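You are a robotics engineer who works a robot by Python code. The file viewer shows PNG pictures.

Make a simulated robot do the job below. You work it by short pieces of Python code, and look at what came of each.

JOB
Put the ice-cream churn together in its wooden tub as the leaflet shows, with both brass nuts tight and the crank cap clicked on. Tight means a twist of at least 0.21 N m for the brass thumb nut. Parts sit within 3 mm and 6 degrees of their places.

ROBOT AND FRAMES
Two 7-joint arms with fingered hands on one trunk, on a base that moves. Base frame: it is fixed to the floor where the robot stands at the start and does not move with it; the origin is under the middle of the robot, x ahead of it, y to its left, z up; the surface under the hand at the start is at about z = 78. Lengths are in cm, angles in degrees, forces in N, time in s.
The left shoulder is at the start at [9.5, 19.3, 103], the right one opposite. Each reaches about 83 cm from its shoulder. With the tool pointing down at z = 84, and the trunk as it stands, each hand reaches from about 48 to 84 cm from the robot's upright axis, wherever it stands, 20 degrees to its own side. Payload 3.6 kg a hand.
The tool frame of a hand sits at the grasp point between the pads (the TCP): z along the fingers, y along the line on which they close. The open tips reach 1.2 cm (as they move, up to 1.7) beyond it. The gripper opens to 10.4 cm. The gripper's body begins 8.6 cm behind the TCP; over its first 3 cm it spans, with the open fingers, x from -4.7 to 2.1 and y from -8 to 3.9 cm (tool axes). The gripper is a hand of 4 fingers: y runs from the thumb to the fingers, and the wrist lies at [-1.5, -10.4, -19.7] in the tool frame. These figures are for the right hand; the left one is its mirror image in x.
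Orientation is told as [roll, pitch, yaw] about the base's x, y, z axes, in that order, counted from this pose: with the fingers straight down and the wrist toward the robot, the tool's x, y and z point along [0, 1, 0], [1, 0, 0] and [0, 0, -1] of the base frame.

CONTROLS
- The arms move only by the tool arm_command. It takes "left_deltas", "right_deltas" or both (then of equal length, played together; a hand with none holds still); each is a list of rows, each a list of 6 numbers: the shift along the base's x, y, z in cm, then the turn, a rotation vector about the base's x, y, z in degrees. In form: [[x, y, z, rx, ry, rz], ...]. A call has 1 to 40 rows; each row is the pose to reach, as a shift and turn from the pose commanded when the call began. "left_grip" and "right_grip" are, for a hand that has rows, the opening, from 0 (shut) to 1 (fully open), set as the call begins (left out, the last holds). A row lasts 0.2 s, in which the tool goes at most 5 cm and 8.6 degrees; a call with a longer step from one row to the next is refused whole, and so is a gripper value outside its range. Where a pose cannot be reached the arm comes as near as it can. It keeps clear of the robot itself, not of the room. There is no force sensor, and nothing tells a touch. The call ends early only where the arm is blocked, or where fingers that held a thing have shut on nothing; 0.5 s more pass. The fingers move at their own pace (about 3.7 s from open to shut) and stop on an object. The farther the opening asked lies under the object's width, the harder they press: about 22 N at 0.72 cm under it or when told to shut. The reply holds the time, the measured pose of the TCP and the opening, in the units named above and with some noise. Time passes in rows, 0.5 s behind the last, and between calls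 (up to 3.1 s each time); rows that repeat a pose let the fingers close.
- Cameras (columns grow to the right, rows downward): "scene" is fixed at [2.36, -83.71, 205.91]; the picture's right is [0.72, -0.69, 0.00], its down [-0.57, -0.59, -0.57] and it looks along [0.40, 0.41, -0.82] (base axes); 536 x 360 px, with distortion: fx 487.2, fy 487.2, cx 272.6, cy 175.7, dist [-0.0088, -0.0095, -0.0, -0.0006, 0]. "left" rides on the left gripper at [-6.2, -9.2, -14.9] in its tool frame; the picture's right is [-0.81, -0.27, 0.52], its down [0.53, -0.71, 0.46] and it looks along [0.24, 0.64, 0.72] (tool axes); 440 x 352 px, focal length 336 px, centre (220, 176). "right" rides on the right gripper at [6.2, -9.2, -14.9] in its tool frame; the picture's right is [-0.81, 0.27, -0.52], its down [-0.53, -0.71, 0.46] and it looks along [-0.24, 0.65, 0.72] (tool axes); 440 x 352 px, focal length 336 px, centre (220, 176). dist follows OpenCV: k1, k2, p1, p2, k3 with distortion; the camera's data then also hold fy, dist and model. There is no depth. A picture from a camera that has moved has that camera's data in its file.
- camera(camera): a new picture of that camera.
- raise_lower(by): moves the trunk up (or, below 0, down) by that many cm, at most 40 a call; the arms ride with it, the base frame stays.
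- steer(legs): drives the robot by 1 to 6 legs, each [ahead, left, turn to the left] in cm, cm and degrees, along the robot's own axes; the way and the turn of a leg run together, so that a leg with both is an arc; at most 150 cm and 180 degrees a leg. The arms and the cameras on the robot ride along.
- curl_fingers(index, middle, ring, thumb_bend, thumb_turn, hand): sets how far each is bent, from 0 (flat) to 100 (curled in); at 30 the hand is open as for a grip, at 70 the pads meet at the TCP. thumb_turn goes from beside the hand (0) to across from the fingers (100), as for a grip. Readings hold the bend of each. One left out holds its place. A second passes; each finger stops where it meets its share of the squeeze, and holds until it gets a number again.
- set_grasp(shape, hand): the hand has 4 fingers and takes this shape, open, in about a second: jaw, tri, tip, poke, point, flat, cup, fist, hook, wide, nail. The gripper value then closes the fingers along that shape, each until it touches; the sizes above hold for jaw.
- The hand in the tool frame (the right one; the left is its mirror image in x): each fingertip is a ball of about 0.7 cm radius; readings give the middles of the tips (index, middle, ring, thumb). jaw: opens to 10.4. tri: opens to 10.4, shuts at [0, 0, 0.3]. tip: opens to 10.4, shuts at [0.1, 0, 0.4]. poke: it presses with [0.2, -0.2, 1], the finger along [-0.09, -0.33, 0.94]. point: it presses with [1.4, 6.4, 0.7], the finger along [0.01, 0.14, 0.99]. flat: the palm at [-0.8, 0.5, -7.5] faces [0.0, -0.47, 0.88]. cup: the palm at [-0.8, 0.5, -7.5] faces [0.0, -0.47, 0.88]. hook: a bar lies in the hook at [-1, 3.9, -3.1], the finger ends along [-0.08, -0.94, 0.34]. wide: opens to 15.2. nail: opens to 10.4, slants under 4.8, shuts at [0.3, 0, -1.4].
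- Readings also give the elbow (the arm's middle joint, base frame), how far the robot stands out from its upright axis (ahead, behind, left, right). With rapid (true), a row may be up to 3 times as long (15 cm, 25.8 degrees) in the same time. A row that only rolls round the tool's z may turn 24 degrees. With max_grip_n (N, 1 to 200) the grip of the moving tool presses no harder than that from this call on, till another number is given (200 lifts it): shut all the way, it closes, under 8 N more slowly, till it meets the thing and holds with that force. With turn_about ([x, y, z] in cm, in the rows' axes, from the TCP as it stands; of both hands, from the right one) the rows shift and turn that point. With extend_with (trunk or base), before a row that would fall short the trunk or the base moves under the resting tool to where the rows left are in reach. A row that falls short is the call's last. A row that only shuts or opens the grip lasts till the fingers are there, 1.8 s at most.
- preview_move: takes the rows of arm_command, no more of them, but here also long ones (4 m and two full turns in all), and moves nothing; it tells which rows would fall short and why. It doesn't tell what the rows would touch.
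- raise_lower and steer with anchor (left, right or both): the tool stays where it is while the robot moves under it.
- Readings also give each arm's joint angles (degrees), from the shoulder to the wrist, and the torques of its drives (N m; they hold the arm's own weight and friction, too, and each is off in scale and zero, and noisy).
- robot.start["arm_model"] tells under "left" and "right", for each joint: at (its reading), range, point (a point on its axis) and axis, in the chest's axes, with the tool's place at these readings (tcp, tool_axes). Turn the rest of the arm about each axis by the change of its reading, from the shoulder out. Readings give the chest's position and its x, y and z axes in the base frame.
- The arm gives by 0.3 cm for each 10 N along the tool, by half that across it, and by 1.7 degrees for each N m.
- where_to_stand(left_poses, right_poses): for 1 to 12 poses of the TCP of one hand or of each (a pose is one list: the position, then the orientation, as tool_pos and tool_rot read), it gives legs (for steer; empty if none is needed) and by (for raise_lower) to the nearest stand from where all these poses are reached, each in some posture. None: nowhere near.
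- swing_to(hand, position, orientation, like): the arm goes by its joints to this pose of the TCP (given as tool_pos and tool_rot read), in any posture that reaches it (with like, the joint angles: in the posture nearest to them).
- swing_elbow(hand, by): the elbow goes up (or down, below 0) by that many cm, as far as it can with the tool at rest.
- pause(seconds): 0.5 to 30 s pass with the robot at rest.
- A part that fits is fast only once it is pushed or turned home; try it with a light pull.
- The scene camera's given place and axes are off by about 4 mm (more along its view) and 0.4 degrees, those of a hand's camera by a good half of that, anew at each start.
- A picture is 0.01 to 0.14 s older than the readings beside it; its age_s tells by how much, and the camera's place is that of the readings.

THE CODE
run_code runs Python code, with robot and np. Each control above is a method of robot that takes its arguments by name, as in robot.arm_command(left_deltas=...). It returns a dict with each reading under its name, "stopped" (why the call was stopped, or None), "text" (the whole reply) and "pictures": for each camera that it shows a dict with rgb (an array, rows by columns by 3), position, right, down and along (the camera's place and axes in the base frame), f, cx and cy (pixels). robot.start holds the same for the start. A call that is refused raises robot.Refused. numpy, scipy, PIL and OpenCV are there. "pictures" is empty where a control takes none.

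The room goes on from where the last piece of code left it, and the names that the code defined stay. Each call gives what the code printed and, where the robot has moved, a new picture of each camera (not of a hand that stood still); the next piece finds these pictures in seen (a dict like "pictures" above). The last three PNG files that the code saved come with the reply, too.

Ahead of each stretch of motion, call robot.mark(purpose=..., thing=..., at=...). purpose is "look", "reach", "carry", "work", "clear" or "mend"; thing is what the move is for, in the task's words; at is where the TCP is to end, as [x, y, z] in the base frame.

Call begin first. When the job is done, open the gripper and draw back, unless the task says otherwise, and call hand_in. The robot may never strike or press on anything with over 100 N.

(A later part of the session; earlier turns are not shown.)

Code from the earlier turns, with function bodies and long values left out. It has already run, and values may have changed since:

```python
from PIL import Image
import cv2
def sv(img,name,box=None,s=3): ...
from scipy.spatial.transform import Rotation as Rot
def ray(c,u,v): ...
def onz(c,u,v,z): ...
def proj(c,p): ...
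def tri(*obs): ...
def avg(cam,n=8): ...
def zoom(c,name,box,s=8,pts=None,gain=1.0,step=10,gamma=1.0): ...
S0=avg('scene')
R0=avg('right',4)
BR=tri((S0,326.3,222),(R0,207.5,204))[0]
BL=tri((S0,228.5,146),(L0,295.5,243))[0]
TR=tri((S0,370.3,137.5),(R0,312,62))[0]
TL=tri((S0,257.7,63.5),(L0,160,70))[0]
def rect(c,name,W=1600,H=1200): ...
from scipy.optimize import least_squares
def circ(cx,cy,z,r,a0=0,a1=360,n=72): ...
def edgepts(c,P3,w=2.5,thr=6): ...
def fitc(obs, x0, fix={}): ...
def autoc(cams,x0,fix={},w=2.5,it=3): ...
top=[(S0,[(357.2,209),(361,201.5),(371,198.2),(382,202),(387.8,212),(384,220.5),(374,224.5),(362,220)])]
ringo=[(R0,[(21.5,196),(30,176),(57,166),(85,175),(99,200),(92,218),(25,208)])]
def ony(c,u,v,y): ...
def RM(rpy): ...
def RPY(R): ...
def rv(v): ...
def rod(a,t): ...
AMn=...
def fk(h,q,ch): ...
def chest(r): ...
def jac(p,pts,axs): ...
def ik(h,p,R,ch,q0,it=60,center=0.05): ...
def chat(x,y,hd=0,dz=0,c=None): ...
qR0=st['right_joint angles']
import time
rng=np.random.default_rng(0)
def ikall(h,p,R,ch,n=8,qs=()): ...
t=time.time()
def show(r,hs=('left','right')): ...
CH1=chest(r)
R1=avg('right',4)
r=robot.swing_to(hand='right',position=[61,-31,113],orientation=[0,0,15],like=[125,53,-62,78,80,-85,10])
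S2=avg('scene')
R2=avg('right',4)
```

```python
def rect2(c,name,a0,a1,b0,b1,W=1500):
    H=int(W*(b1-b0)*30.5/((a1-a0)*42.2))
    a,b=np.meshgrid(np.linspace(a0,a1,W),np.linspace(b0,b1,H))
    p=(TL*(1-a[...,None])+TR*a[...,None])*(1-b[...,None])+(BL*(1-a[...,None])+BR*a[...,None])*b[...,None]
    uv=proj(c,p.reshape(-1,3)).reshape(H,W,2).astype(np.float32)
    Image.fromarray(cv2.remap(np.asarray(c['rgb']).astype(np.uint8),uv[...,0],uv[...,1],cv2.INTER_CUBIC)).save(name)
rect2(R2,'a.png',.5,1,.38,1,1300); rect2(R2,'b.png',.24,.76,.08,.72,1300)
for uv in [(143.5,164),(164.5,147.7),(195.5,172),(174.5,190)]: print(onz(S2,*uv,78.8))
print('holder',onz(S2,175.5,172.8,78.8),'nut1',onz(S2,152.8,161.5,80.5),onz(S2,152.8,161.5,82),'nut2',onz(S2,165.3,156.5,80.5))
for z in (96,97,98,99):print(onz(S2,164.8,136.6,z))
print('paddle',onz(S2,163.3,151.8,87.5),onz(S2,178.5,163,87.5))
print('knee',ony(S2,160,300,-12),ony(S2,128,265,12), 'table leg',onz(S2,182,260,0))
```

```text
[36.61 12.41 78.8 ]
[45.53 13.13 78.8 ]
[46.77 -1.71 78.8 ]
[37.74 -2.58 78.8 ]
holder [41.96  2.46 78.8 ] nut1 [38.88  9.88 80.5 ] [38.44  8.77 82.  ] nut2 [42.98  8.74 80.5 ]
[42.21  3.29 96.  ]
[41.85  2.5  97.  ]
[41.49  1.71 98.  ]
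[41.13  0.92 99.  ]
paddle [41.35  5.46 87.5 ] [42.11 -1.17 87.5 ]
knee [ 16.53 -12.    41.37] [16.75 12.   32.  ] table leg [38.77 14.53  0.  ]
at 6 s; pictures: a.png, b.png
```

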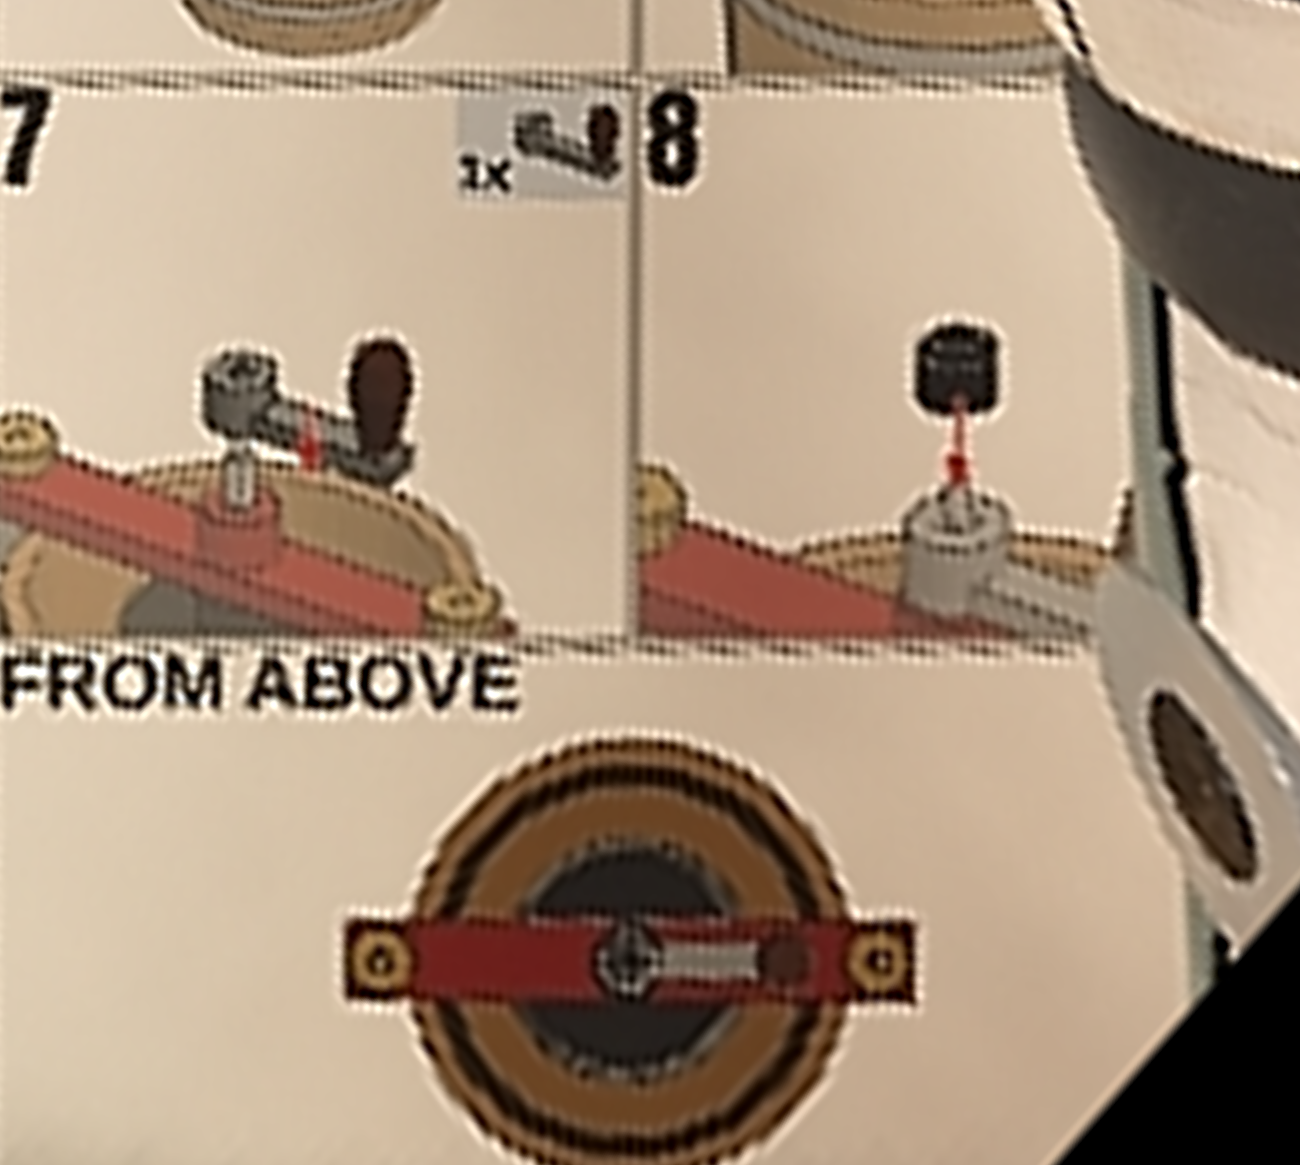

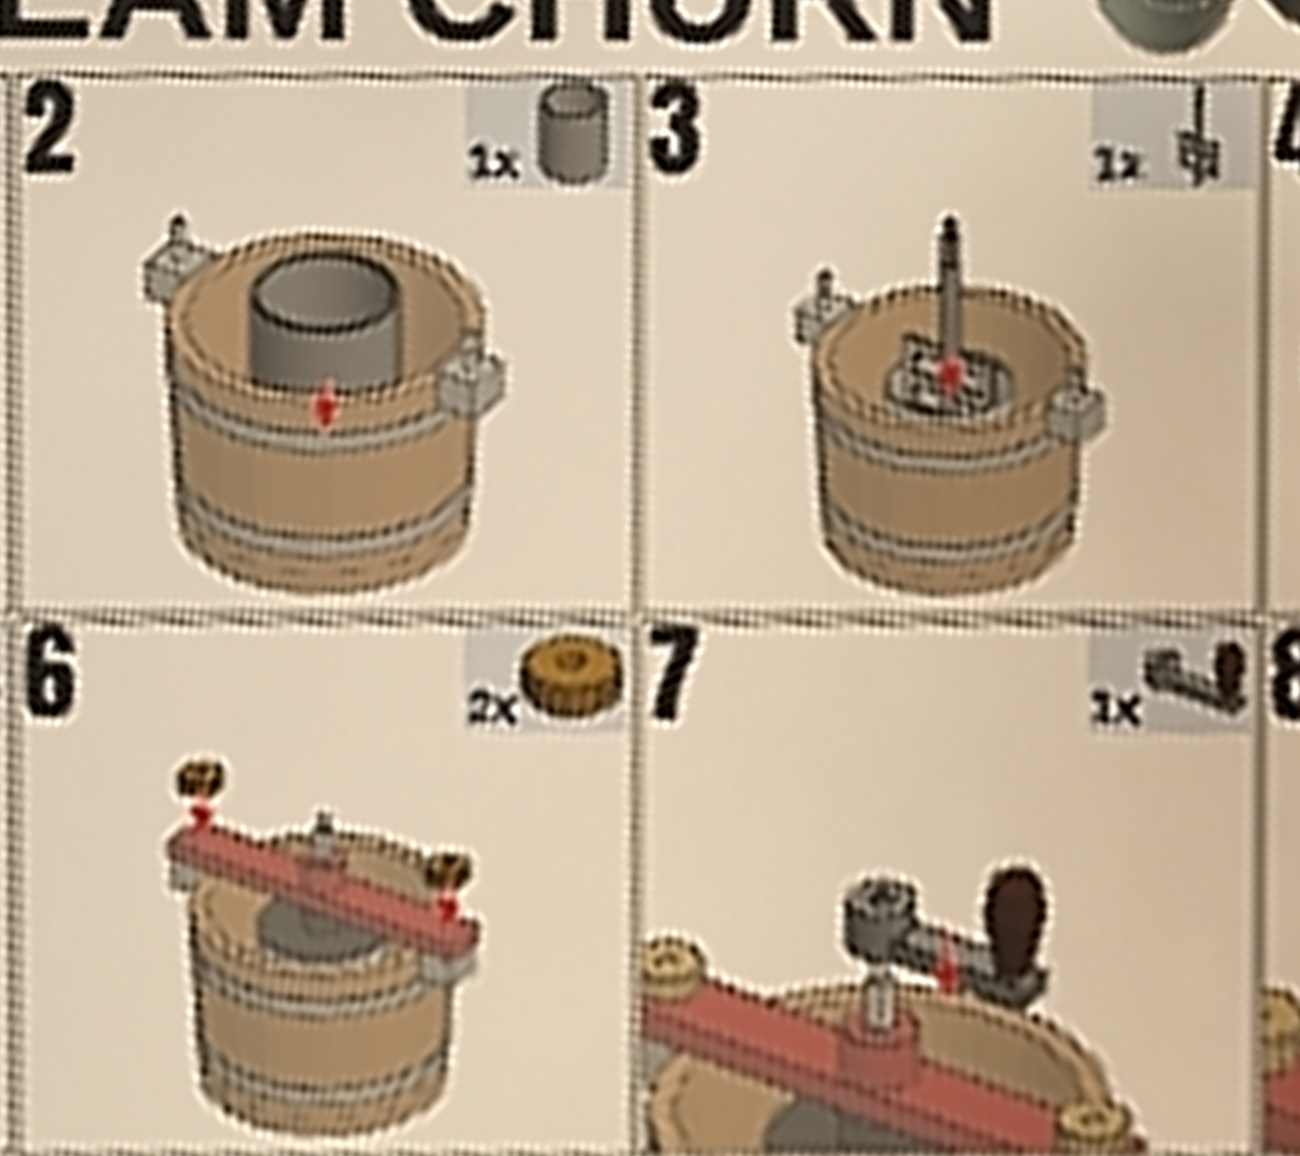

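```python
qLn=[120,35,-60,100,70,-85,20]
for b in [(0,-22,0,0),(-4,-22,0,0)]:
  print('base',b); ch=chat(*b,c=CH1)
  for h,nm,p in [('right','can',[71.4,-52.4,85.5]),('right','canhi',[71.4,-52.4,104]),('right','tub',[49,-22,87]),('right','tubhi',[49,-22,104]),('left','dash',[42,2.5,95]),('left','dashhi',[42,2.5,111]),('left','tubhi',[49,-22,111]),('left','tub',[49,-22,95]),('left','nut',[39,10,80]),('left','sL',[48.5,-12,93]),('left','sR',[49.6,-32,93]),('right','sR',[49.6,-32,93])]:
    out=[]
    for yaw in [-60,-30,0,30,60,90,120,150]:
        y=yaw if h=='right' else -yaw
        q,e,mg,pts=ik(h,p,RM([0,0,y]),ch,np.array(qLn)+[0,0,0,0,0,0,60-1.2*yaw])
        out.append(f'{y}:{mg:.0f}' if e<.1 else f'{y}:--')
    print(h,nm,out)
```

```text
base (0, -22, 0, 0)
right can ['-60:35', '-30:48', '0:57', '30:37', '60:--', '90:--', '120:--', '150:--']
right canhi ['-60:24', '-30:33', '0:40', '30:31', '60:--', '90:--', '120:--', '150:--']
right tub ['-60:18', '-30:21', '0:26', '30:26', '60:33', '90:45', '120:33', '150:22']
right tubhi ['-60:12', '-30:17', '0:25', '30:29', '60:36', '90:35', '120:24', '150:11']
left dash ['60:8', '30:1', '0:1', '-30:9', '-60:21', '-90:34', '-120:21', '-150:14']
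left dashhi ['60:0', '30:7', '0:14', '-30:21', '-60:27', '-90:19', '-120:9', '-150:2']
left tubhi ['60:7', '30:13', '0:21', '-30:30', '-60:34', '-90:30', '-120:19', '-150:5']
left tub ['60:18', '30:21', '0:25', '-30:25', '-60:32', '-90:40', '-120:29', '-150:18']
left nut ['60:8', '30:5', '0:9', '-30:18', '-60:30', '-90:41', '-120:29', '-150:20']
left sL ['60:17', '30:20', '0:15', '-30:18', '-60:28', '-90:38', '-120:27', '-150:17']
left sR ['60:8', '30:18', '0:28', '-30:37', '-60:42', '-90:39', '-120:31', '-150:17']
right sR ['-60:17', '-30:21', '0:18', '30:21', '60:31', '90:38', '120:27', '150:16']
base (-4, -22, 0, 0)
right can ['-60:--', '-30:35', '0:33', '30:--', '60:--', '90:--', '120:--', '150:--']
right canhi ['-60:--', '-30:29', '0:26', '30:--', '60:--', '90:--', '120:--', '150:--']
right tub ['-60:19', '-30:23', '0:31', '30:35', '60:43', '90:43', '120:30', '150:17']
right tubhi ['-60:13', '-30:19', '0:27', '30:35', '60:39', '90:33', '120:21', '150:6']
left dash ['60:12', '30:9', '0:10', '-30:17', '-60:30', '-90:31', '-120:20', '-150:12']
left dashhi ['60:0', '30:10', '0:21', '-30:29', '-60:27', '-90:18', '-120:8', '-150:1']
left tubhi ['60:9', '30:15', '0:23', '-30:31', '-60:34', '-90:28', '-120:15', '-150:--']
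left tub ['60:18', '30:22', '0:30', '-30:34', '-60:42', '-90:38', '-120:26', '-150:13']
left nut ['60:16', '30:12', '0:15', '-30:25', '-60:38', '-90:43', '-120:26', '-150:19']
left sL ['60:17', '30:22', '0:24', '-30:27', '-60:38', '-90:37', '-120:25', '-150:14']
left sR ['60:7', '30:18', '0:30', '-30:38', '-60:39', '-90:35', '-120:25', '-150:--']
right sR ['-60:18', '-30:23', '0:27', '30:30', '60:41', '90:36', '120:24', '150:12']
at 6 s; pictures: none, as the robot has not moved
```

```python
r=robot.steer(legs=[[-2,-22,0]]); show(r); print(r['text'][:300])
for i in range(4):
    p=robot.camera(camera='right')['pictures']['right']; print(p['position'].tolist(),p['along'].tolist(),p['right'].tolist())
S3=avg('scene'); R3=avg('right',4); L3=avg('left',4)
```

```text
t 9.1 stopped None base [-1.8, -22.18, 0.1] chest [4.06, -22.16, 113.31] [0.8548, 0.0, -0.519]
  left [46.41, -25.12, 118.87] [0.0, 0.0, 0.0] open 10.39 q [139.5, 11.6, -60.7, 94.3, 71.7, -115.5, 73.8] 
     tq [12.16, 0.7, 8.17, -1.99, -0.31, 0.14, 0.02] elbow [34.94, 0.95, 123.44] 
     tips [[-0.58, 5.77, 0.26], [1.1, 5.9, 0.34], [2.72, 5.98, 0.06], [0.02, -5.89, 0.19]] [30.0, 30.0, 30.0, 30.0, 97.0]
  right [59.07, -52.97, 112.87] [0.0, 0.0, 15.2] open 10.41 q [125.9, 51.3, -56.3, 77.0, 78.1, -90.4, 7.4] 
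     tq [14.63, -1.52, 6.29, 1.46, 0.02, 0.75, 0.09] elbow [27.1, -64.16, 115.67] 
     tips [[0.7, 5.82, 0.26], [-1.04, 5.89, 0.42], [-2.82, 5.83, 0.01], [0.02, -5.9, 0.17]] [30.0, 30.0, 30.0, 30.0, 97.0]
clock: 9.1
left_tool_pos: [46.41, -25.12, 118.87]
left_tool_rot: [0.0, 0.0, 0.0]
left_opening: 10.39
left_shape: jaw
left_bend: [30.0, 30.0, 30.0, 30.0, 97.0]
left_fingertips: [[-0.58, 5.77, 0.26], [1.1, 5.9, 0.34], [2.72, 5.98, 0.06], [0.02, -5.89, 0.19]]
left_joint angles: [139.5, 11.6, -60.7, 94.
[48.54, -49.47, 127.86] [0.6853, -0.069, -0.725] [0.4758, -0.7113, 0.5173]
[48.54, -49.47, 127.86] [0.6853, -0.069, -0.725] [0.4758, -0.7113, 0.5173]
[48.54, -49.47, 127.86] [0.6853, -0.069, -0.725] [0.4758, -0.7113, 0.5173]
[48.54, -49.47, 127.86] [0.6853, -0.069, -0.725] [0.4758, -0.7113, 0.5173]
at 9 s; pictures: scene, right, left
```

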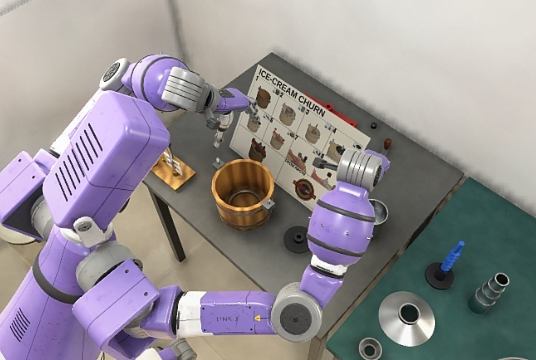

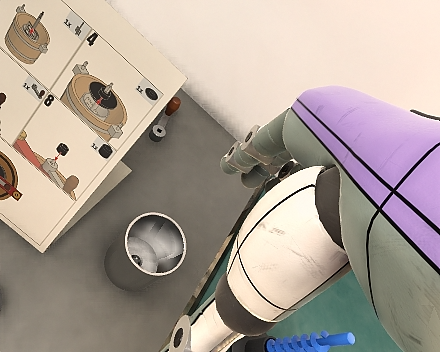

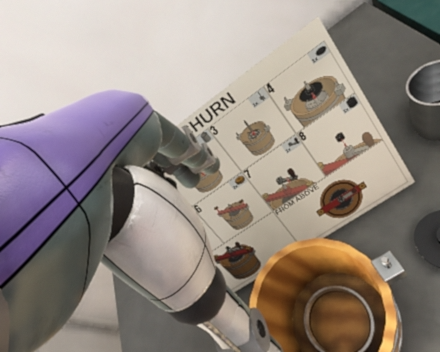

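```python
V={}
def reg(n,c,cam): c['cam']=cam; c['name']=n; V[n]=c; return c
for n in ['S0','S1','S2','S3']: reg(n,globals()[n],'scene')
for n in ['R0','R1','R2','R3']: reg(n,globals()[n],'right')
for n in ['L0','L1','L3']: reg(n,globals()[n],'left')
CAL={k:np.zeros(6) for k in ['scene','left','right']}
def cc(c,d=None,extra=None):
    d=CAL[c['cam']] if d is None else d
    if extra is not None: d=d+extra
    M=np.stack([c['right'],c['down'],c['along']],1).astype(float); U,_,Vt=np.linalg.svd(M); M=U@Vt
    o=dict(c); o['position']=np.array(c['position'])+M@d[:3]; M=M@rv(d[3:])
    o['right'],o['down'],o['along']=M.T; o['cx']=c['cx']-.5; o['cy']=c['cy']-.5
    return o
def lp(a,b):
    a=np.asarray(a)[...,None];b=np.asarray(b)[...,None]; return (TL*(1-a)+TR*a)*(1-b)+(BL*(1-a)+BR*a)*b
W_,H_=844,610
def rectg(c):
    a,b=np.meshgrid(np.arange(W_)/W_,np.arange(H_)/H_)
    uv=proj(c,lp(a,b).reshape(-1,3)).reshape(H_,W_,2).astype(np.float32)
    g=np.asarray(c['rgb'],np.float32).mean(-1)
    return cv2.GaussianBlur(cv2.remap(g,uv[...,0],uv[...,1],cv2.INTER_CUBIC),(0,0),2.0)
OBS={}
feats=[(.14,.3),(.38,.3),(.62,.3),(.86,.3),(.14,.58),(.38,.6),(.62,.6),(.86,.58),(.25,.84),(.74,.86),(.1,.07),(.3,.07),(.55,.07),(.48,.44),(.73,.44),(.73,.14),(.24,.44),(.55,.72),(.94,.15)]
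RG={}
def leafobs(n):
    c=V[n]; RG[n]=rectg(c); cnt=0
    for i,(a,b) in enumerate(feats):
        x=int(a*W_);y=int(b*H_);h=36;m=22
        if min(x,y)<h or x+h>W_ or y+h>H_: continue
        T=RG['R1'][y-h:y+h,x-h:x+h]
        if T.min()<1: continue
        I=cv2.copyMakeBorder(RG[n],m,m,m,m,cv2.BORDER_REPLICATE)[y-h:y+h+2*m,x-h:x+h+2*m]
        if I.min()<1: continue
        M=cv2.matchTemplate(I,T,cv2.TM_CCOEFF_NORMED); _,mx,_,(px,py)=cv2.minMaxLoc(M)
        if mx<.9 or px in(0,2*m) or py in (0,2*m): continue
        dx=.5*(M[py,px-1]-M[py,px+1])/(M[py,px-1]-2*mx+M[py,px+1]); dy=.5*(M[py-1,px]-M[py+1,px])/(M[py-1,px]-2*mx+M[py+1,px])
        OBS.setdefault(f'f{i}',{})[n]=proj(c,lp((x+px-m+dx)/W_,(y+py-m+dy)/H_)); cnt+=1
    return cnt
print([(n,leafobs(n)) for n in ['R1','R0','R2','R3','L0','L1','L3','S0']])
zoom(R3,'a.png',(90,190,210,300),10); zoom(L3,'b.png',(240,225,440,352),8); zoom(R1,'c.png',(0,130,200,300),7)
```

```text
[('R1', 16), ('R0', 12), ('R2', 10), ('R3', 5), ('L0', 6), ('L1', 5), ('L3', 10), ('S0', 11)]
at 9 s; pictures: a.png, b.png, c.png
```

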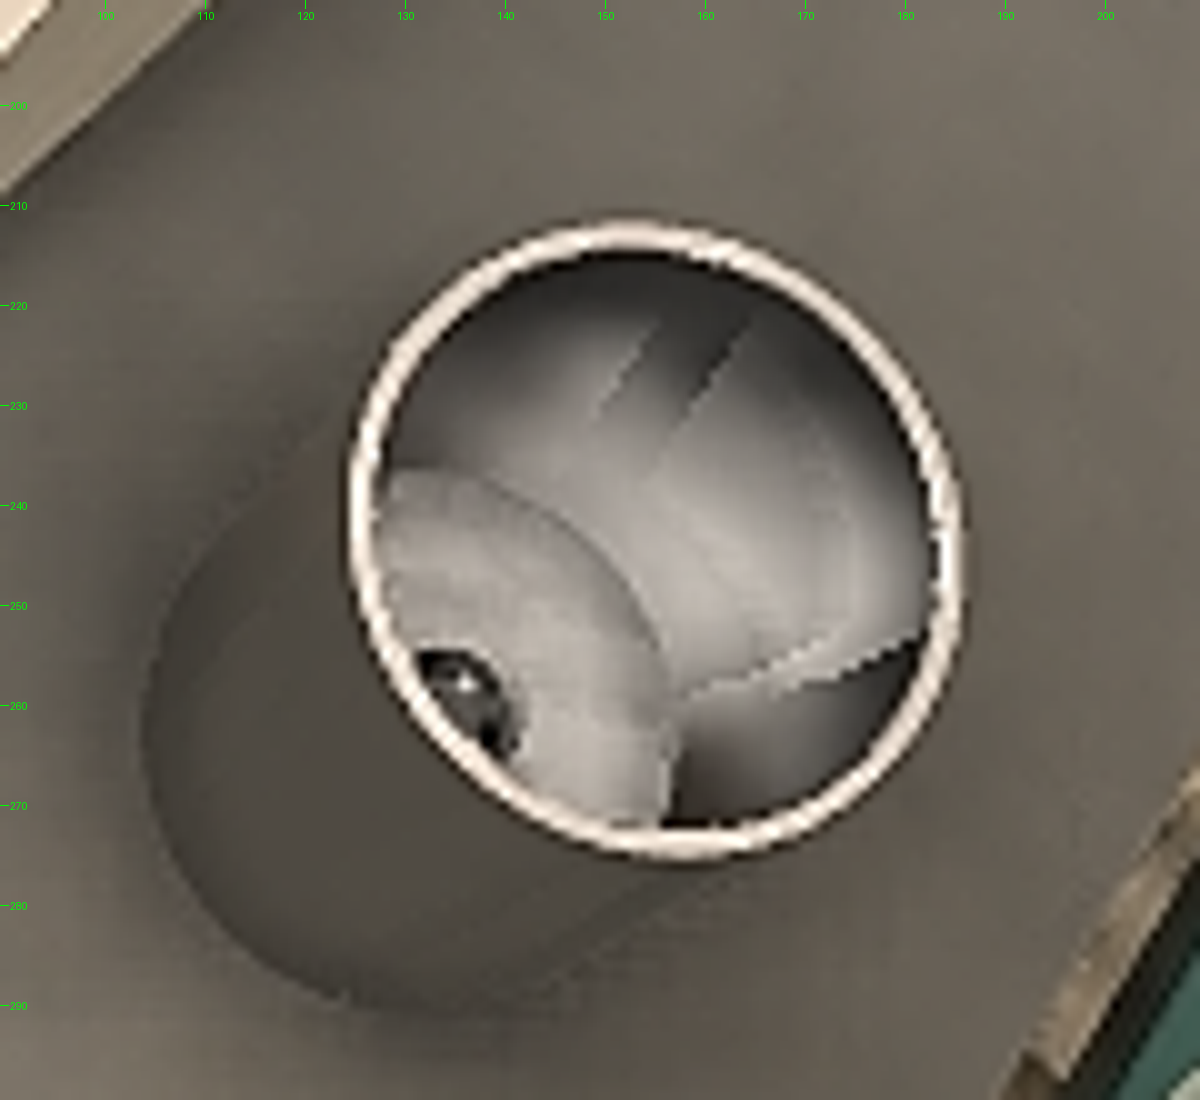

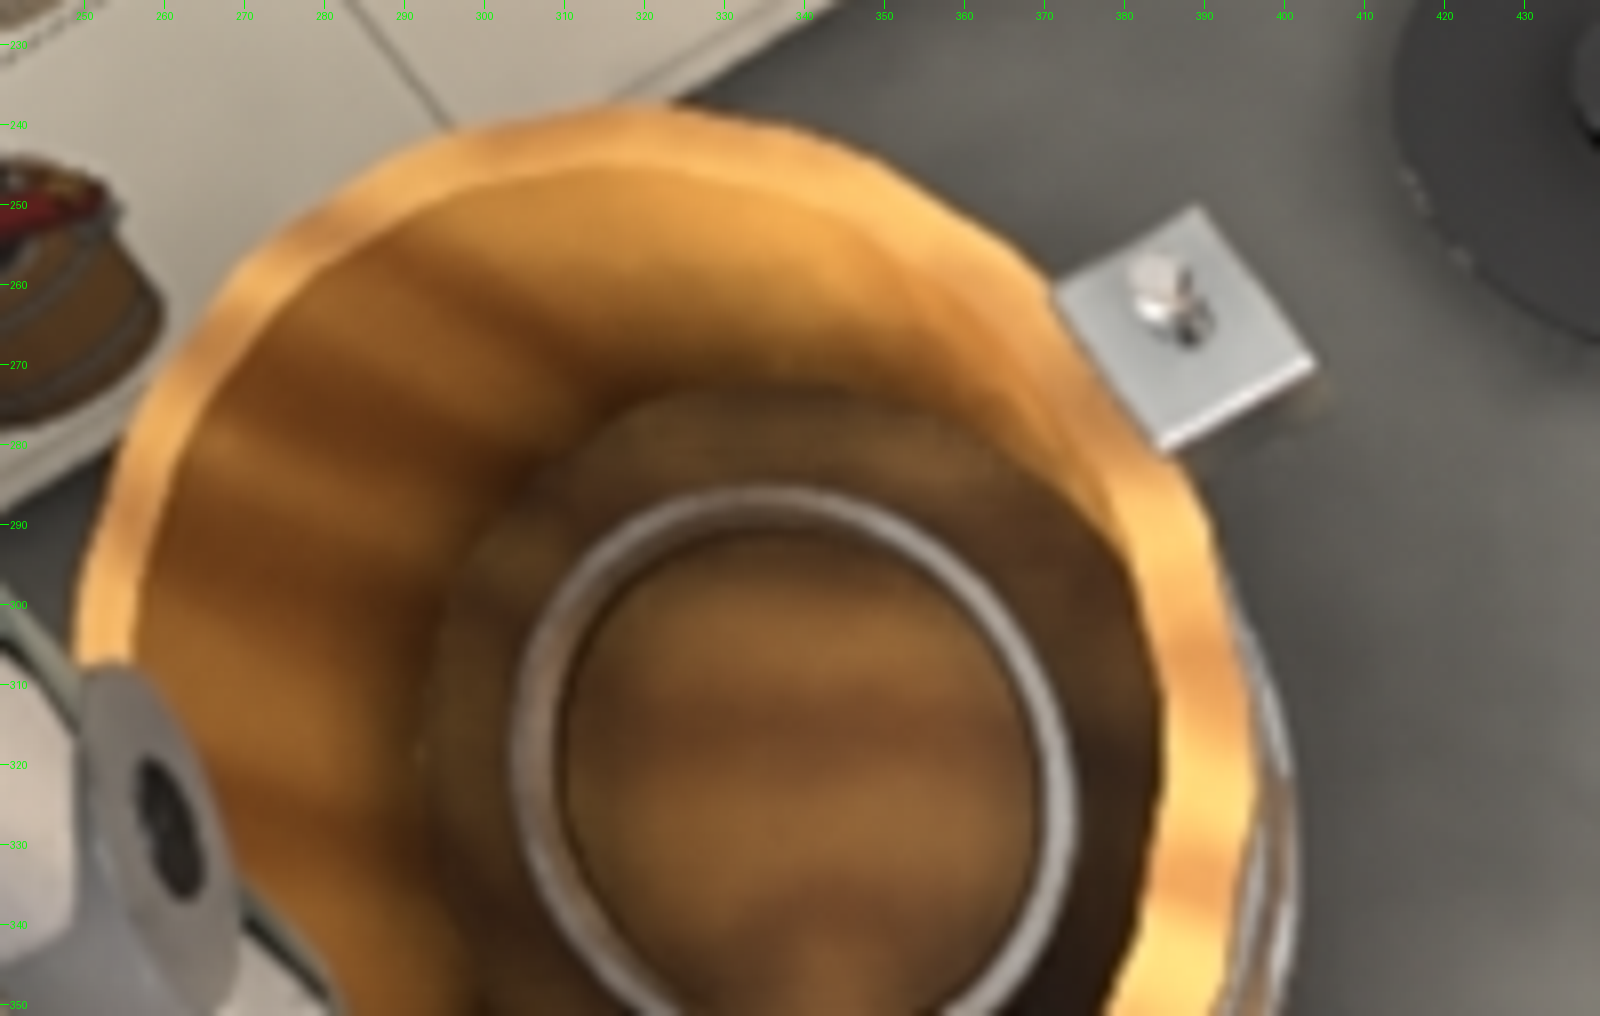

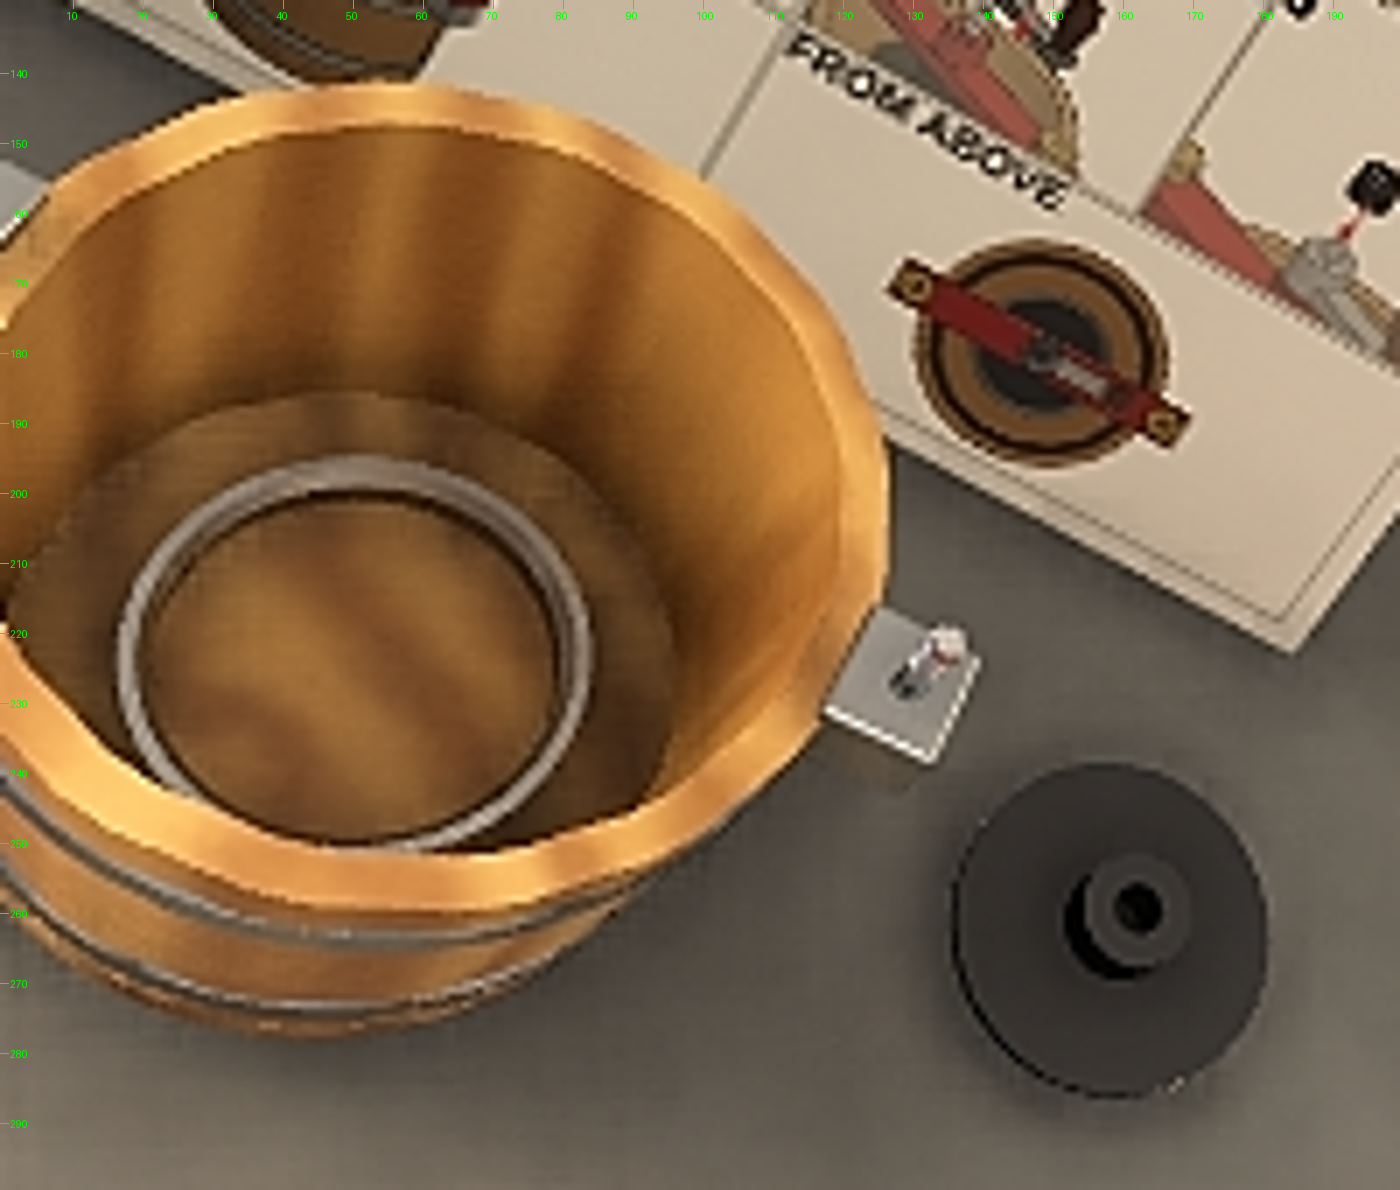

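```python
def ob(name,**kw): OBS.setdefault(name,{}).update({k:np.array(v,float) for k,v in kw.items()})
ob('bR1',R0=(149.5,187),R1=(124.7,215.8),L3=(371,261))
ob('bR2',R0=(166.2,196),R1=(139.7,223.5),L3=(389,250))
ob('bR3',R0=(159,212.7),R1=(132.7,238.8),L3=(404.5,270.2))
ob('bR4',R0=(141.3,203.3),R1=(117,231),L3=(384.7,281.6))
ob('sRtop',R0=(162.3,191.5),R1=(135,221.4),L3=(384.3,259.2))
ob('lidh',R0=(186,242.3),R1=(161.8,259.2),S0=(298.4,236.3))
ob('bL2',R0=(11.3,111),R1=(6.7,156.2),L0=(416,233.5))
CIR={}
def obc(name,x0,**kw):
    d=CIR.setdefault(name,dict(x=np.array(x0,float),o={}))
    for k,v in kw.items(): d['o'][k]=np.array(v,float)
def snap(c,pts,z,arc=(0,360),w=1.5,thr=6):
    x,_,_=fitc([(c,pts)],list(np.mean([onz(c,*p,z) for p in pts],0))+[3],{2:z})
    for i in range(2):
        e=edgepts(c,circ(*x,*arc,48),w,thr); x,_,_=fitc([(c,e)],x,{2:z})
    res=np.array([np.hypot(*(onz(c,*p,z)[:2]-x[:2]))-x[3] for p in e])
    return e[np.abs(res)<max(0.03,2.5*np.median(np.abs(res)))]
obc('can0',[71.4,-52.4,87.4,4.3],R3=snap(R3,[(124.3,240),(152,211.3),(186,246),(158,275.3),(135,219),(178,268)],87.4),S0=snap(S0,top[0][1],87.4,w=.9))
obc('ring',[49,-22,80,5],R0=snap(R0,ringo[0][1],80,(-130,130)),R1=snap(R1,[(16.2,222),(50,194.3),(84.3,222),(70,247),(25,204)],80,(-150,120)),L3=snap(L3,[(303,318),(335,285),(374,325),(363,350),(315,347)],80))
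obc('lid',[53,-41,78.6,4.5],R0=snap(R0,[(156,243),(180,219.7),(205.7,250),(183,273)],78.6,(-150,60)),R1=snap(R1,[(136,261),(156,238.3),(180.3,263),(158,286)],78.6,(-150,60)),S0=snap(S0,[(283.3,239),(298,225.4),(313,239),(298,252.3)],78.6,(-60,130)))
PTS={};EX={};TOOLOBS=[]
def BA(verbose=True):
    names=[k for k in OBS if len(OBS[k])>1]; cn=list(CIR)
    views=sorted({v for k in names for v in OBS[k]}|{v for k in cn for v in CIR[k]['o']}); hv=[v for v in views if V[v]['cam']!='scene']
    for k in names: PTS[k]=tri(*[(cc(V[v]),*uv) for v,uv in OBS[k].items()])[0]
    x0=np.r_[CAL['scene'],CAL['left'],CAL['right'],np.concatenate([EX.get(v,np.zeros(6)) for v in hv]),np.concatenate([PTS[k] for k in names]),np.concatenate([CIR[k]['x'] for k in cn])]
    def nrm(c,uv):
        c2=dict(cc(c,np.zeros(6)));c2.update(position=np.zeros(3),right=np.eye(3)[0],down=np.eye(3)[1],along=np.eye(3)[2]); d=np.array([ray(c2,*p)[1] for p in np.atleast_2d(uv)]); return d/d[:,2:]
    pv={v:([i for i,k in enumerate(names) if v in OBS[k]]) for v in views}
    pn={v:nrm(V[v],[OBS[names[i]][v] for i in pv[v]]) for v in views if pv[v]}
    cnn=[(i,v,nrm(V[v],p)) for i,k in enumerate(cn) for v,p in CIR[k]['o'].items()]
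    M0={v:np.stack([cc(V[v],np.zeros(6))[k] for k in('right','down','along')],1) for v in views}
    o1=18;o2=o1+6*len(hv);o3=o2+3*len(names)
    def res(x,det=False):
        cal=dict(scene=x[:6],left=x[6:12],right=x[12:18]); ex=dict(zip(hv,x[o1:o2].reshape(-1,6))); Pn=x[o2:o3].reshape(-1,3); C=x[o3:].reshape(-1,4)
        out=[x[:6]/[.3,.3,.6,.3,.3,.3],x[6:12]/.17,x[12:18]/.17,(x[o1:o2].reshape(-1,6)/[.05,.05,.05,.05,.05,.05]).ravel()]; cam={};D={}
        for v in views:
            d=cal[V[v]['cam']]+ex.get(v,0); cam[v]=(V[v]['position']+M0[v]@d[:3],M0[v]@rv(d[3:]))
            if pv[v]:
                q=(Pn[pv[v]]-cam[v][0])@cam[v][1]; e=(q[:,:2]/q[:,2:]-pn[v][:,:2])*V[v]['f']; out.append(e.ravel()/.35); D[v]=(round(float(np.sqrt((e**2).mean())),2),names[pv[v][np.abs(e).max(1).argmax()]],round(float(np.abs(e).max()),1))
        for i,v,n in cnn:
            o,M=cam[v]; d=n@M.T; t=(C[i,2]-o[2])/d[:,2]; p=o+d*t[:,None]
            e=(np.hypot(p[:,0]-C[i,0],p[:,1]-C[i,1])-C[i,3])/t*V[v]['f']; out.append(e/.35*min(1,np.sqrt(8/len(e)))); D[cn[i]+v]=round(float(np.sqrt((e**2).mean())),2)
        return D if det else np.concatenate(out)
    s=least_squares(res,x0,loss='soft_l1',f_scale=2,max_nfev=12); x=s.x; sd=np.sqrt(np.diag(np.linalg.pinv(s.jac.T@s.jac)))
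    CAL.update(scene=x[:6],left=x[6:12],right=x[12:18]); EX.update(zip(hv,x[o1:o2].reshape(-1,6))); PTS.update(zip(names,x[o2:o3].reshape(-1,3)))
    for k,c in zip(cn,x[o3:].reshape(-1,4)): CIR[k]['x']=c
    if verbose:
        print(CAL,'\nsd',sd[:18]); print(res(x,True)); print({k:v for k,v in PTS.items() if k[0]!='f'}); print({k:CIR[k]['x'] for k in cn})
def C(n): return cc(V[n],extra=EX.get(n))
BA()
```

```text
{'scene': array([-0.07,  0.09, -0.29, -0.14, -0.25,  0.27]), 'left': array([-0.06,  0.05, -0.29,  0.05,  0.08, -0.08]), 'right': array([ 0.  , -0.01,  0.47,  0.04, -0.02,  0.09])} 
sd [0.28 0.28 0.36 0.12 0.12 0.14 0.13 0.13 0.18 0.12 0.13 0.11 0.13 0.13
 0.19 0.11 0.11 0.1 ]
{'L0': (0.06, 'f1', 0.1), 'L1': (0.1, 'f13', 0.2), 'L3': (0.07, 'bR1', 0.2), 'R0': (0.09, 'bL2', 0.3), 'R1': (0.15, 'bL2', 0.6), 'R2': (0.09, 'f1', 0.2), 'R3': (0.05, 'f18', 0.1), 'S0': (0.08, 'f1', 0.3), 'can0R3': 0.21, 'can0S0': 0.3, 'ringR0': 0.14, 'ringR1': 0.23, 'ringL3': 0.18, 'lidR0': 0.21, 'lidR1': 0.19, 'lidS0': 0.15}
{'bR1': array([ 50.55, -30.68,  91.42]), 'bR2': array([ 50.74, -33.11,  91.34]), 'bR3': array([ 48.  , -33.22,  91.51]), 'bR4': array([ 47.81, -30.75,  91.63]), 'sRtop': array([ 49.28, -32.02,  93.92]), 'lidh': array([ 52.45, -41.25,  80.4 ]), 'bL2': array([ 49.67, -13.24,  91.35])}
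{'can0': array([ 70.18, -52.69,  87.69,   4.23]), 'ring': array([ 48.85, -22.01,  80.34,   4.95]), 'lid': array([ 52.41, -41.29,  79.05,   4.41])}
at 9 s; pictures: none, as the robot has not moved
```

```python
CMD={}; LAST=r
def sync(r,hs=('left','right')):
    global LAST; LAST=r
    for h in hs: CMD[h]=(np.array(r[h+'_tool_pos'],float),RM(r[h+'_tool_rot']))
sync(r)
def pose(h,r=None):
    r=r or LAST; return np.array(r[h+'_tool_pos'],float),RM(r[h+'_tool_rot'])
def asR(o): o=np.array(o,float); return o if o.shape==(3,3) else RM(o)
def path(h,wps,v=3.5,w=7.0,start=None):
    # wps: (pos, orientation or None[, step])
    p,R=start or CMD[h]; out=[]
    for wp in wps:
        p2=np.array(wp[0],float); R2=R if wp[1] is None else asR(wp[1]); vv=wp[2] if len(wp)>2 else v
        d=Rot.from_matrix(R2@R.T).as_rotvec(degrees=True); n=max(1,int(np.ceil(max(np.linalg.norm(p2-p)/vv,np.linalg.norm(d)/w)-1e-6)))
        out+=[(p+(p2-p)*k/n,rv(d*k/n)@R) for k in range(1,n+1)]; p,R=p2,R2
    return out
def bez(h,ctrl,o,v=3.5,w=7.0,start=None,t0=0,t1=1):
    p,R=start or CMD[h]; P=np.array([p]+[np.array(c,float) for c in ctrl]); R2=R if o is None else asR(o)
    from math import comb
    t=np.linspace(0,1,400); n=len(P)-1; X=sum(comb(n,i)*(t**i*(1-t)**(n-i))[:,None]*P[i] for i in range(n+1))
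    d=Rot.from_matrix(R2@R.T).as_rotvec(degrees=True); ds=np.linalg.norm(np.diff(X,axis=0),axis=1); s=np.r_[0,np.cumsum(ds)]; s/=max(s[-1],1e-9)
    a=np.clip((s-t0)/(t1-t0),0,1); cost=np.r_[0,np.cumsum(np.maximum(ds/v,np.diff(a)*np.linalg.norm(d)/w))]
    N=int(np.ceil(cost[-1]+1)); wt=np.ones(N); wt[0]=wt[-1]=.5; cs=np.cumsum(wt)/wt.sum()*cost[-1]
    return [(np.array([np.interp(c,cost,X[:,k]) for k in range(3)]),rv(d*np.interp(c,cost,a))@R) for c in cs]
def rows(h,ps):
    p,R=CMD[h]; return [list(map(float,np.r_[a-p,Rot.from_matrix(b@R.T).as_rotvec(degrees=True)])) for a,b in ps]
def prev(left=None,right=None):
    kw={h+'_deltas':rows(h,ps) for h,ps in(('left',left),('right',right)) if ps}
    if len(kw)==2:
        n=max(map(len,kw.values())); kw={k:x+[x[-1]]*(n-len(x)) for k,x in kw.items()}
    return robot.preview_move(**kw)['text']
def go(left=None,right=None,quiet=False,**kw):
    global LAST
    d={h:list(ps) for h,ps in(('left',left),('right',right)) if ps}; n=max(map(len,d.values()))
    for h in d: d[h]+=[d[h][-1]]*(n-len(d[h]))
    for i in range(0,n,40):
        r=robot.arm_command(**{h+'_deltas':rows(h,ps[i:i+40]) for h,ps in d.items()},**kw); LAST=r
        for h in d: CMD[h]=d[h][i:i+40][-1]
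        if r['stopped']: print('STOPPED',r['stopped']); sync(r,list(d)); break
    if not quiet: show(r,list(d))
    for h in d:
        p,R=pose(h); print('  err',h,p-CMD[h][0],Rot.from_matrix(R@CMD[h][1].T).as_rotvec(degrees=True),'open',r[h+'_opening'])
    extra=[l for l in r['text'].split('\n') if ':' not in l or l.split(':')[0] not in r]
    if extra: print(extra)
    return r
def hold(h,n): return [CMD[h]]*n
def shot(n,cam,k=4):
    c=reg(n,avg(cam,k),cam); c['read']=LAST; globals()[n]=c; return c
Rc=RM([0,0,5]); can=np.array([70.25,-52.7]); gp=np.r_[can,86.0]+Rc@[.55,0,0]
ps=bez('right',[gp+[0,0,19],gp+[0,0,5.5]],Rc)
print(prev(right=ps))
r=go(right=ps); shot('R4','right')
zoom(R4,'a.png',(60,130,300,352),6,pts=proj(C('R4'),circ(*CIR['can0']['x'])))
```

```text
every row is in reach
right fingertips at the last pose, as now bent (base frame): [[75.9, -51.1, 91.3], [76.1, -52.8, 91.2], [76.3, -54.5, 91.6], [64.3, -52.7, 91.4]]
t 11.2 stopped None base [-1.8, -22.2, 0.1] chest [4.11, -22.08, 113.5] [0.8551, -0.0001, -0.5184]
  right [70.37, -52.11, 91.86] [-0.3, 0.0, 4.8] open 10.41 q [107.9, 37.9, -62.3, 55.7, 64.0, -63.2, 9.6] 
     tq [17.55, 0.77, 6.26, 2.61, -0.02, 0.79, 0.06] elbow [31.58, -58.49, 107.7] 
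     tips [[0.7, 5.82, 0.26], [-1.04, 5.89, 0.42], [-2.82, 5.83, 0.01], [0.02, -5.9, 0.17]] [30.0, 30.0, 30.0, 30.0, 97.0]
  err right [0.17 0.04 0.36] [-0.3  -0.03 -0.2 ] open 10.41
at 11 s; pictures: scene, right, a.png
```

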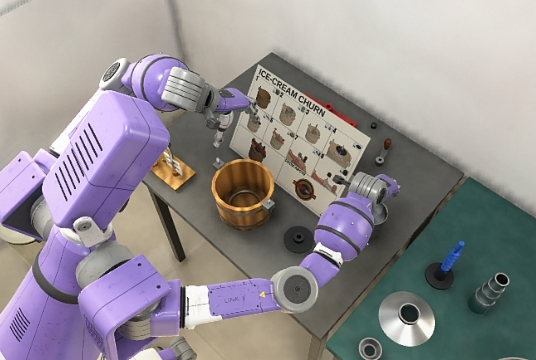

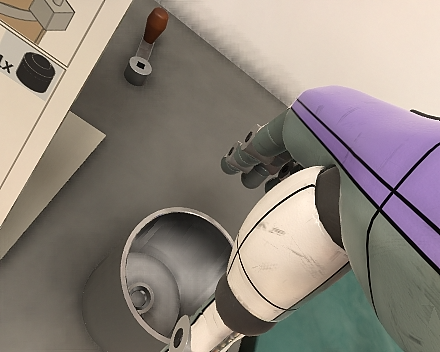

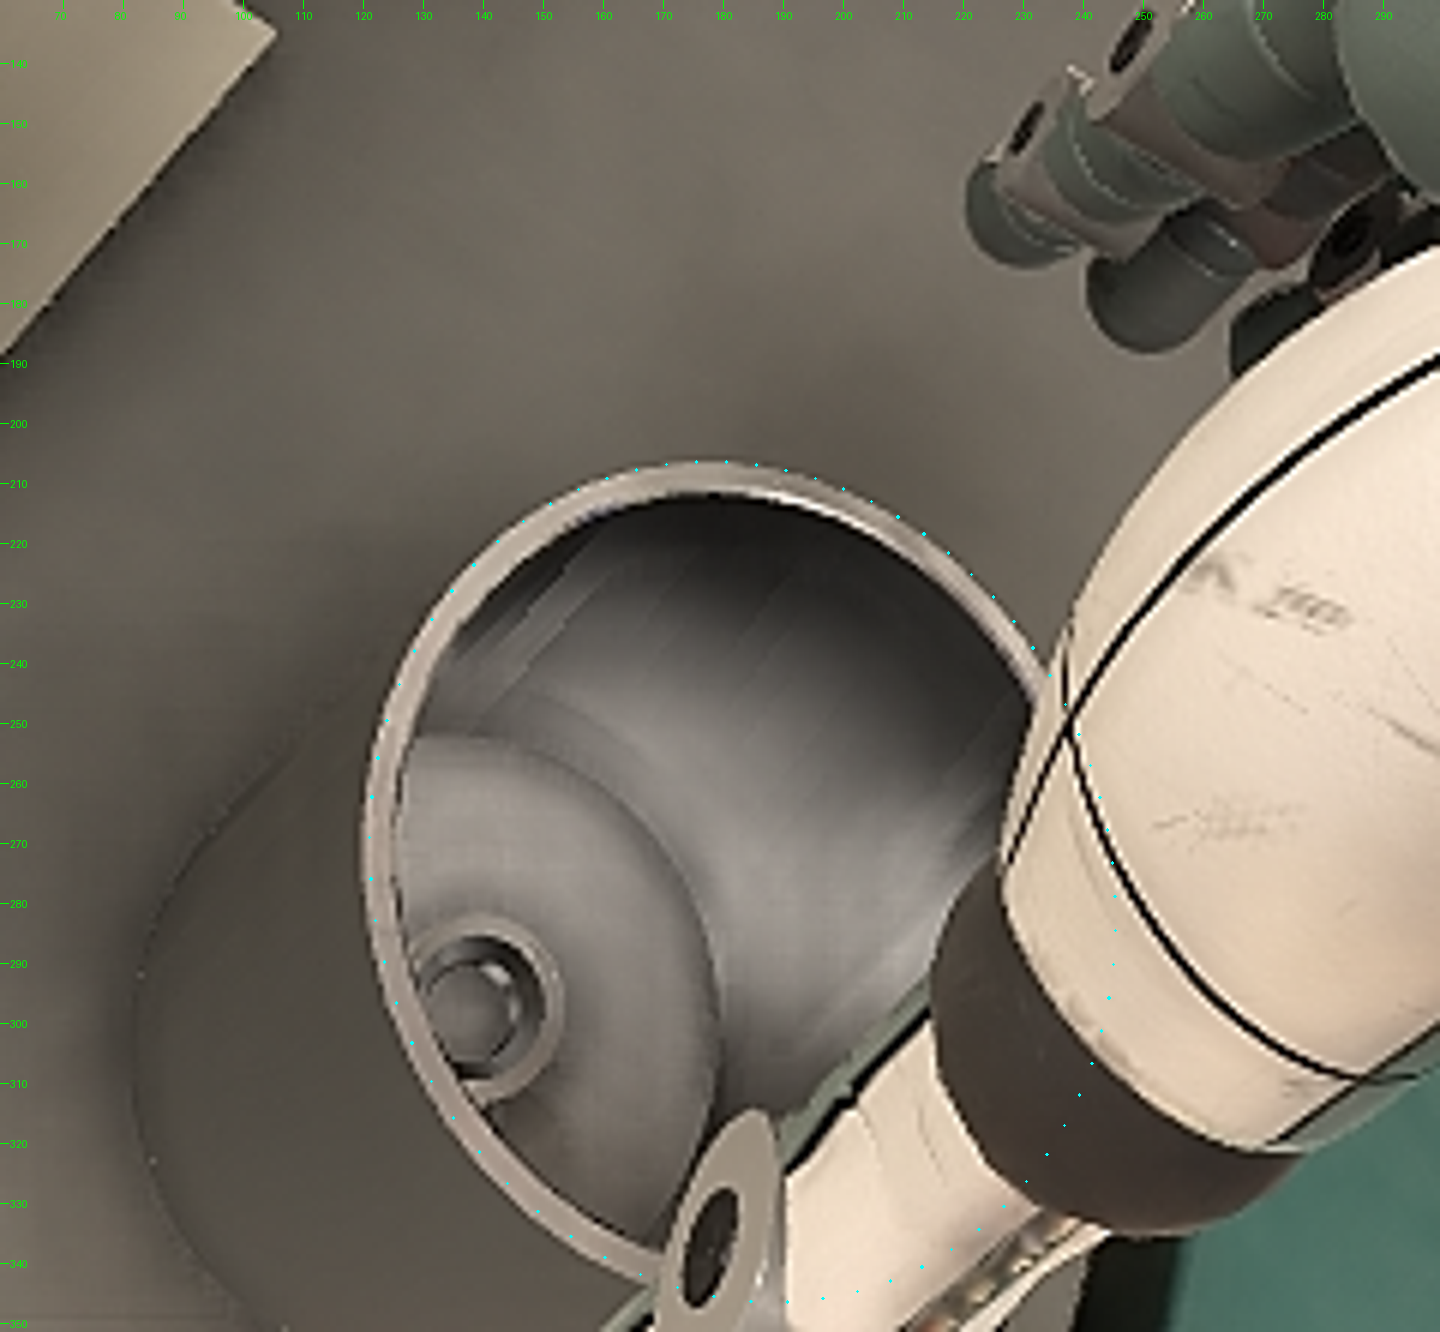

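```python
p,R=pose('right'); print(proj(C('R4'),[p+R@t for t in np.array([[.6,5.9,.3],[-1.1,5.9,.4],[.7,5.82,.26],[-1.04,5.89,.42]])]))
zoom(R4,'b.png',(100,0,190,95),12)
g=gp+[-.1,0,-.3]
r=go(right=path('right',[(g,None,2.0)]),quiet=True)
r=go(right=hold('right',3),right_grip=0.7,max_grip_n=14)
shot('R5','right'); zoom(R5,'a.png',(80,110,320,352),5)
```

```text
[[233.52 161.21]
 [253.37 175.98]
 [232.3  160.92]
 [252.44 175.74]]
  err right [-0.22  0.04  0.1 ] [-0.3  -0.03 -0.  ] open 10.41
t 13.7 stopped None base [-1.8, -22.2, 0.1] chest [4.13, -22.07, 113.5] [0.8551, -0.0001, -0.5185]
  right [69.84, -52.12, 85.82] [-0.4, 0.1, 4.8] open 8.58 q [101.6, 37.8, -62.0, 55.4, 62.3, -57.2, 9.8] 
     tq [17.49, 2.12, 6.25, 3.11, 0.05, 0.93, 0.16] elbow [31.14, -58.43, 104.75] 
     tips [[0.55, 4.93, 0.38], [-1.07, 4.81, 0.45], [-2.73, 4.85, 0.01], [-0.01, -4.37, 0.41]] [38.0, 37.0, 39.0, 38.0, 99.0]
  err right [-0.26  0.03  0.12] [-0.41  0.07 -0.2 ] open 8.58
at 14 s; pictures: scene, right, b.png, a.png
```

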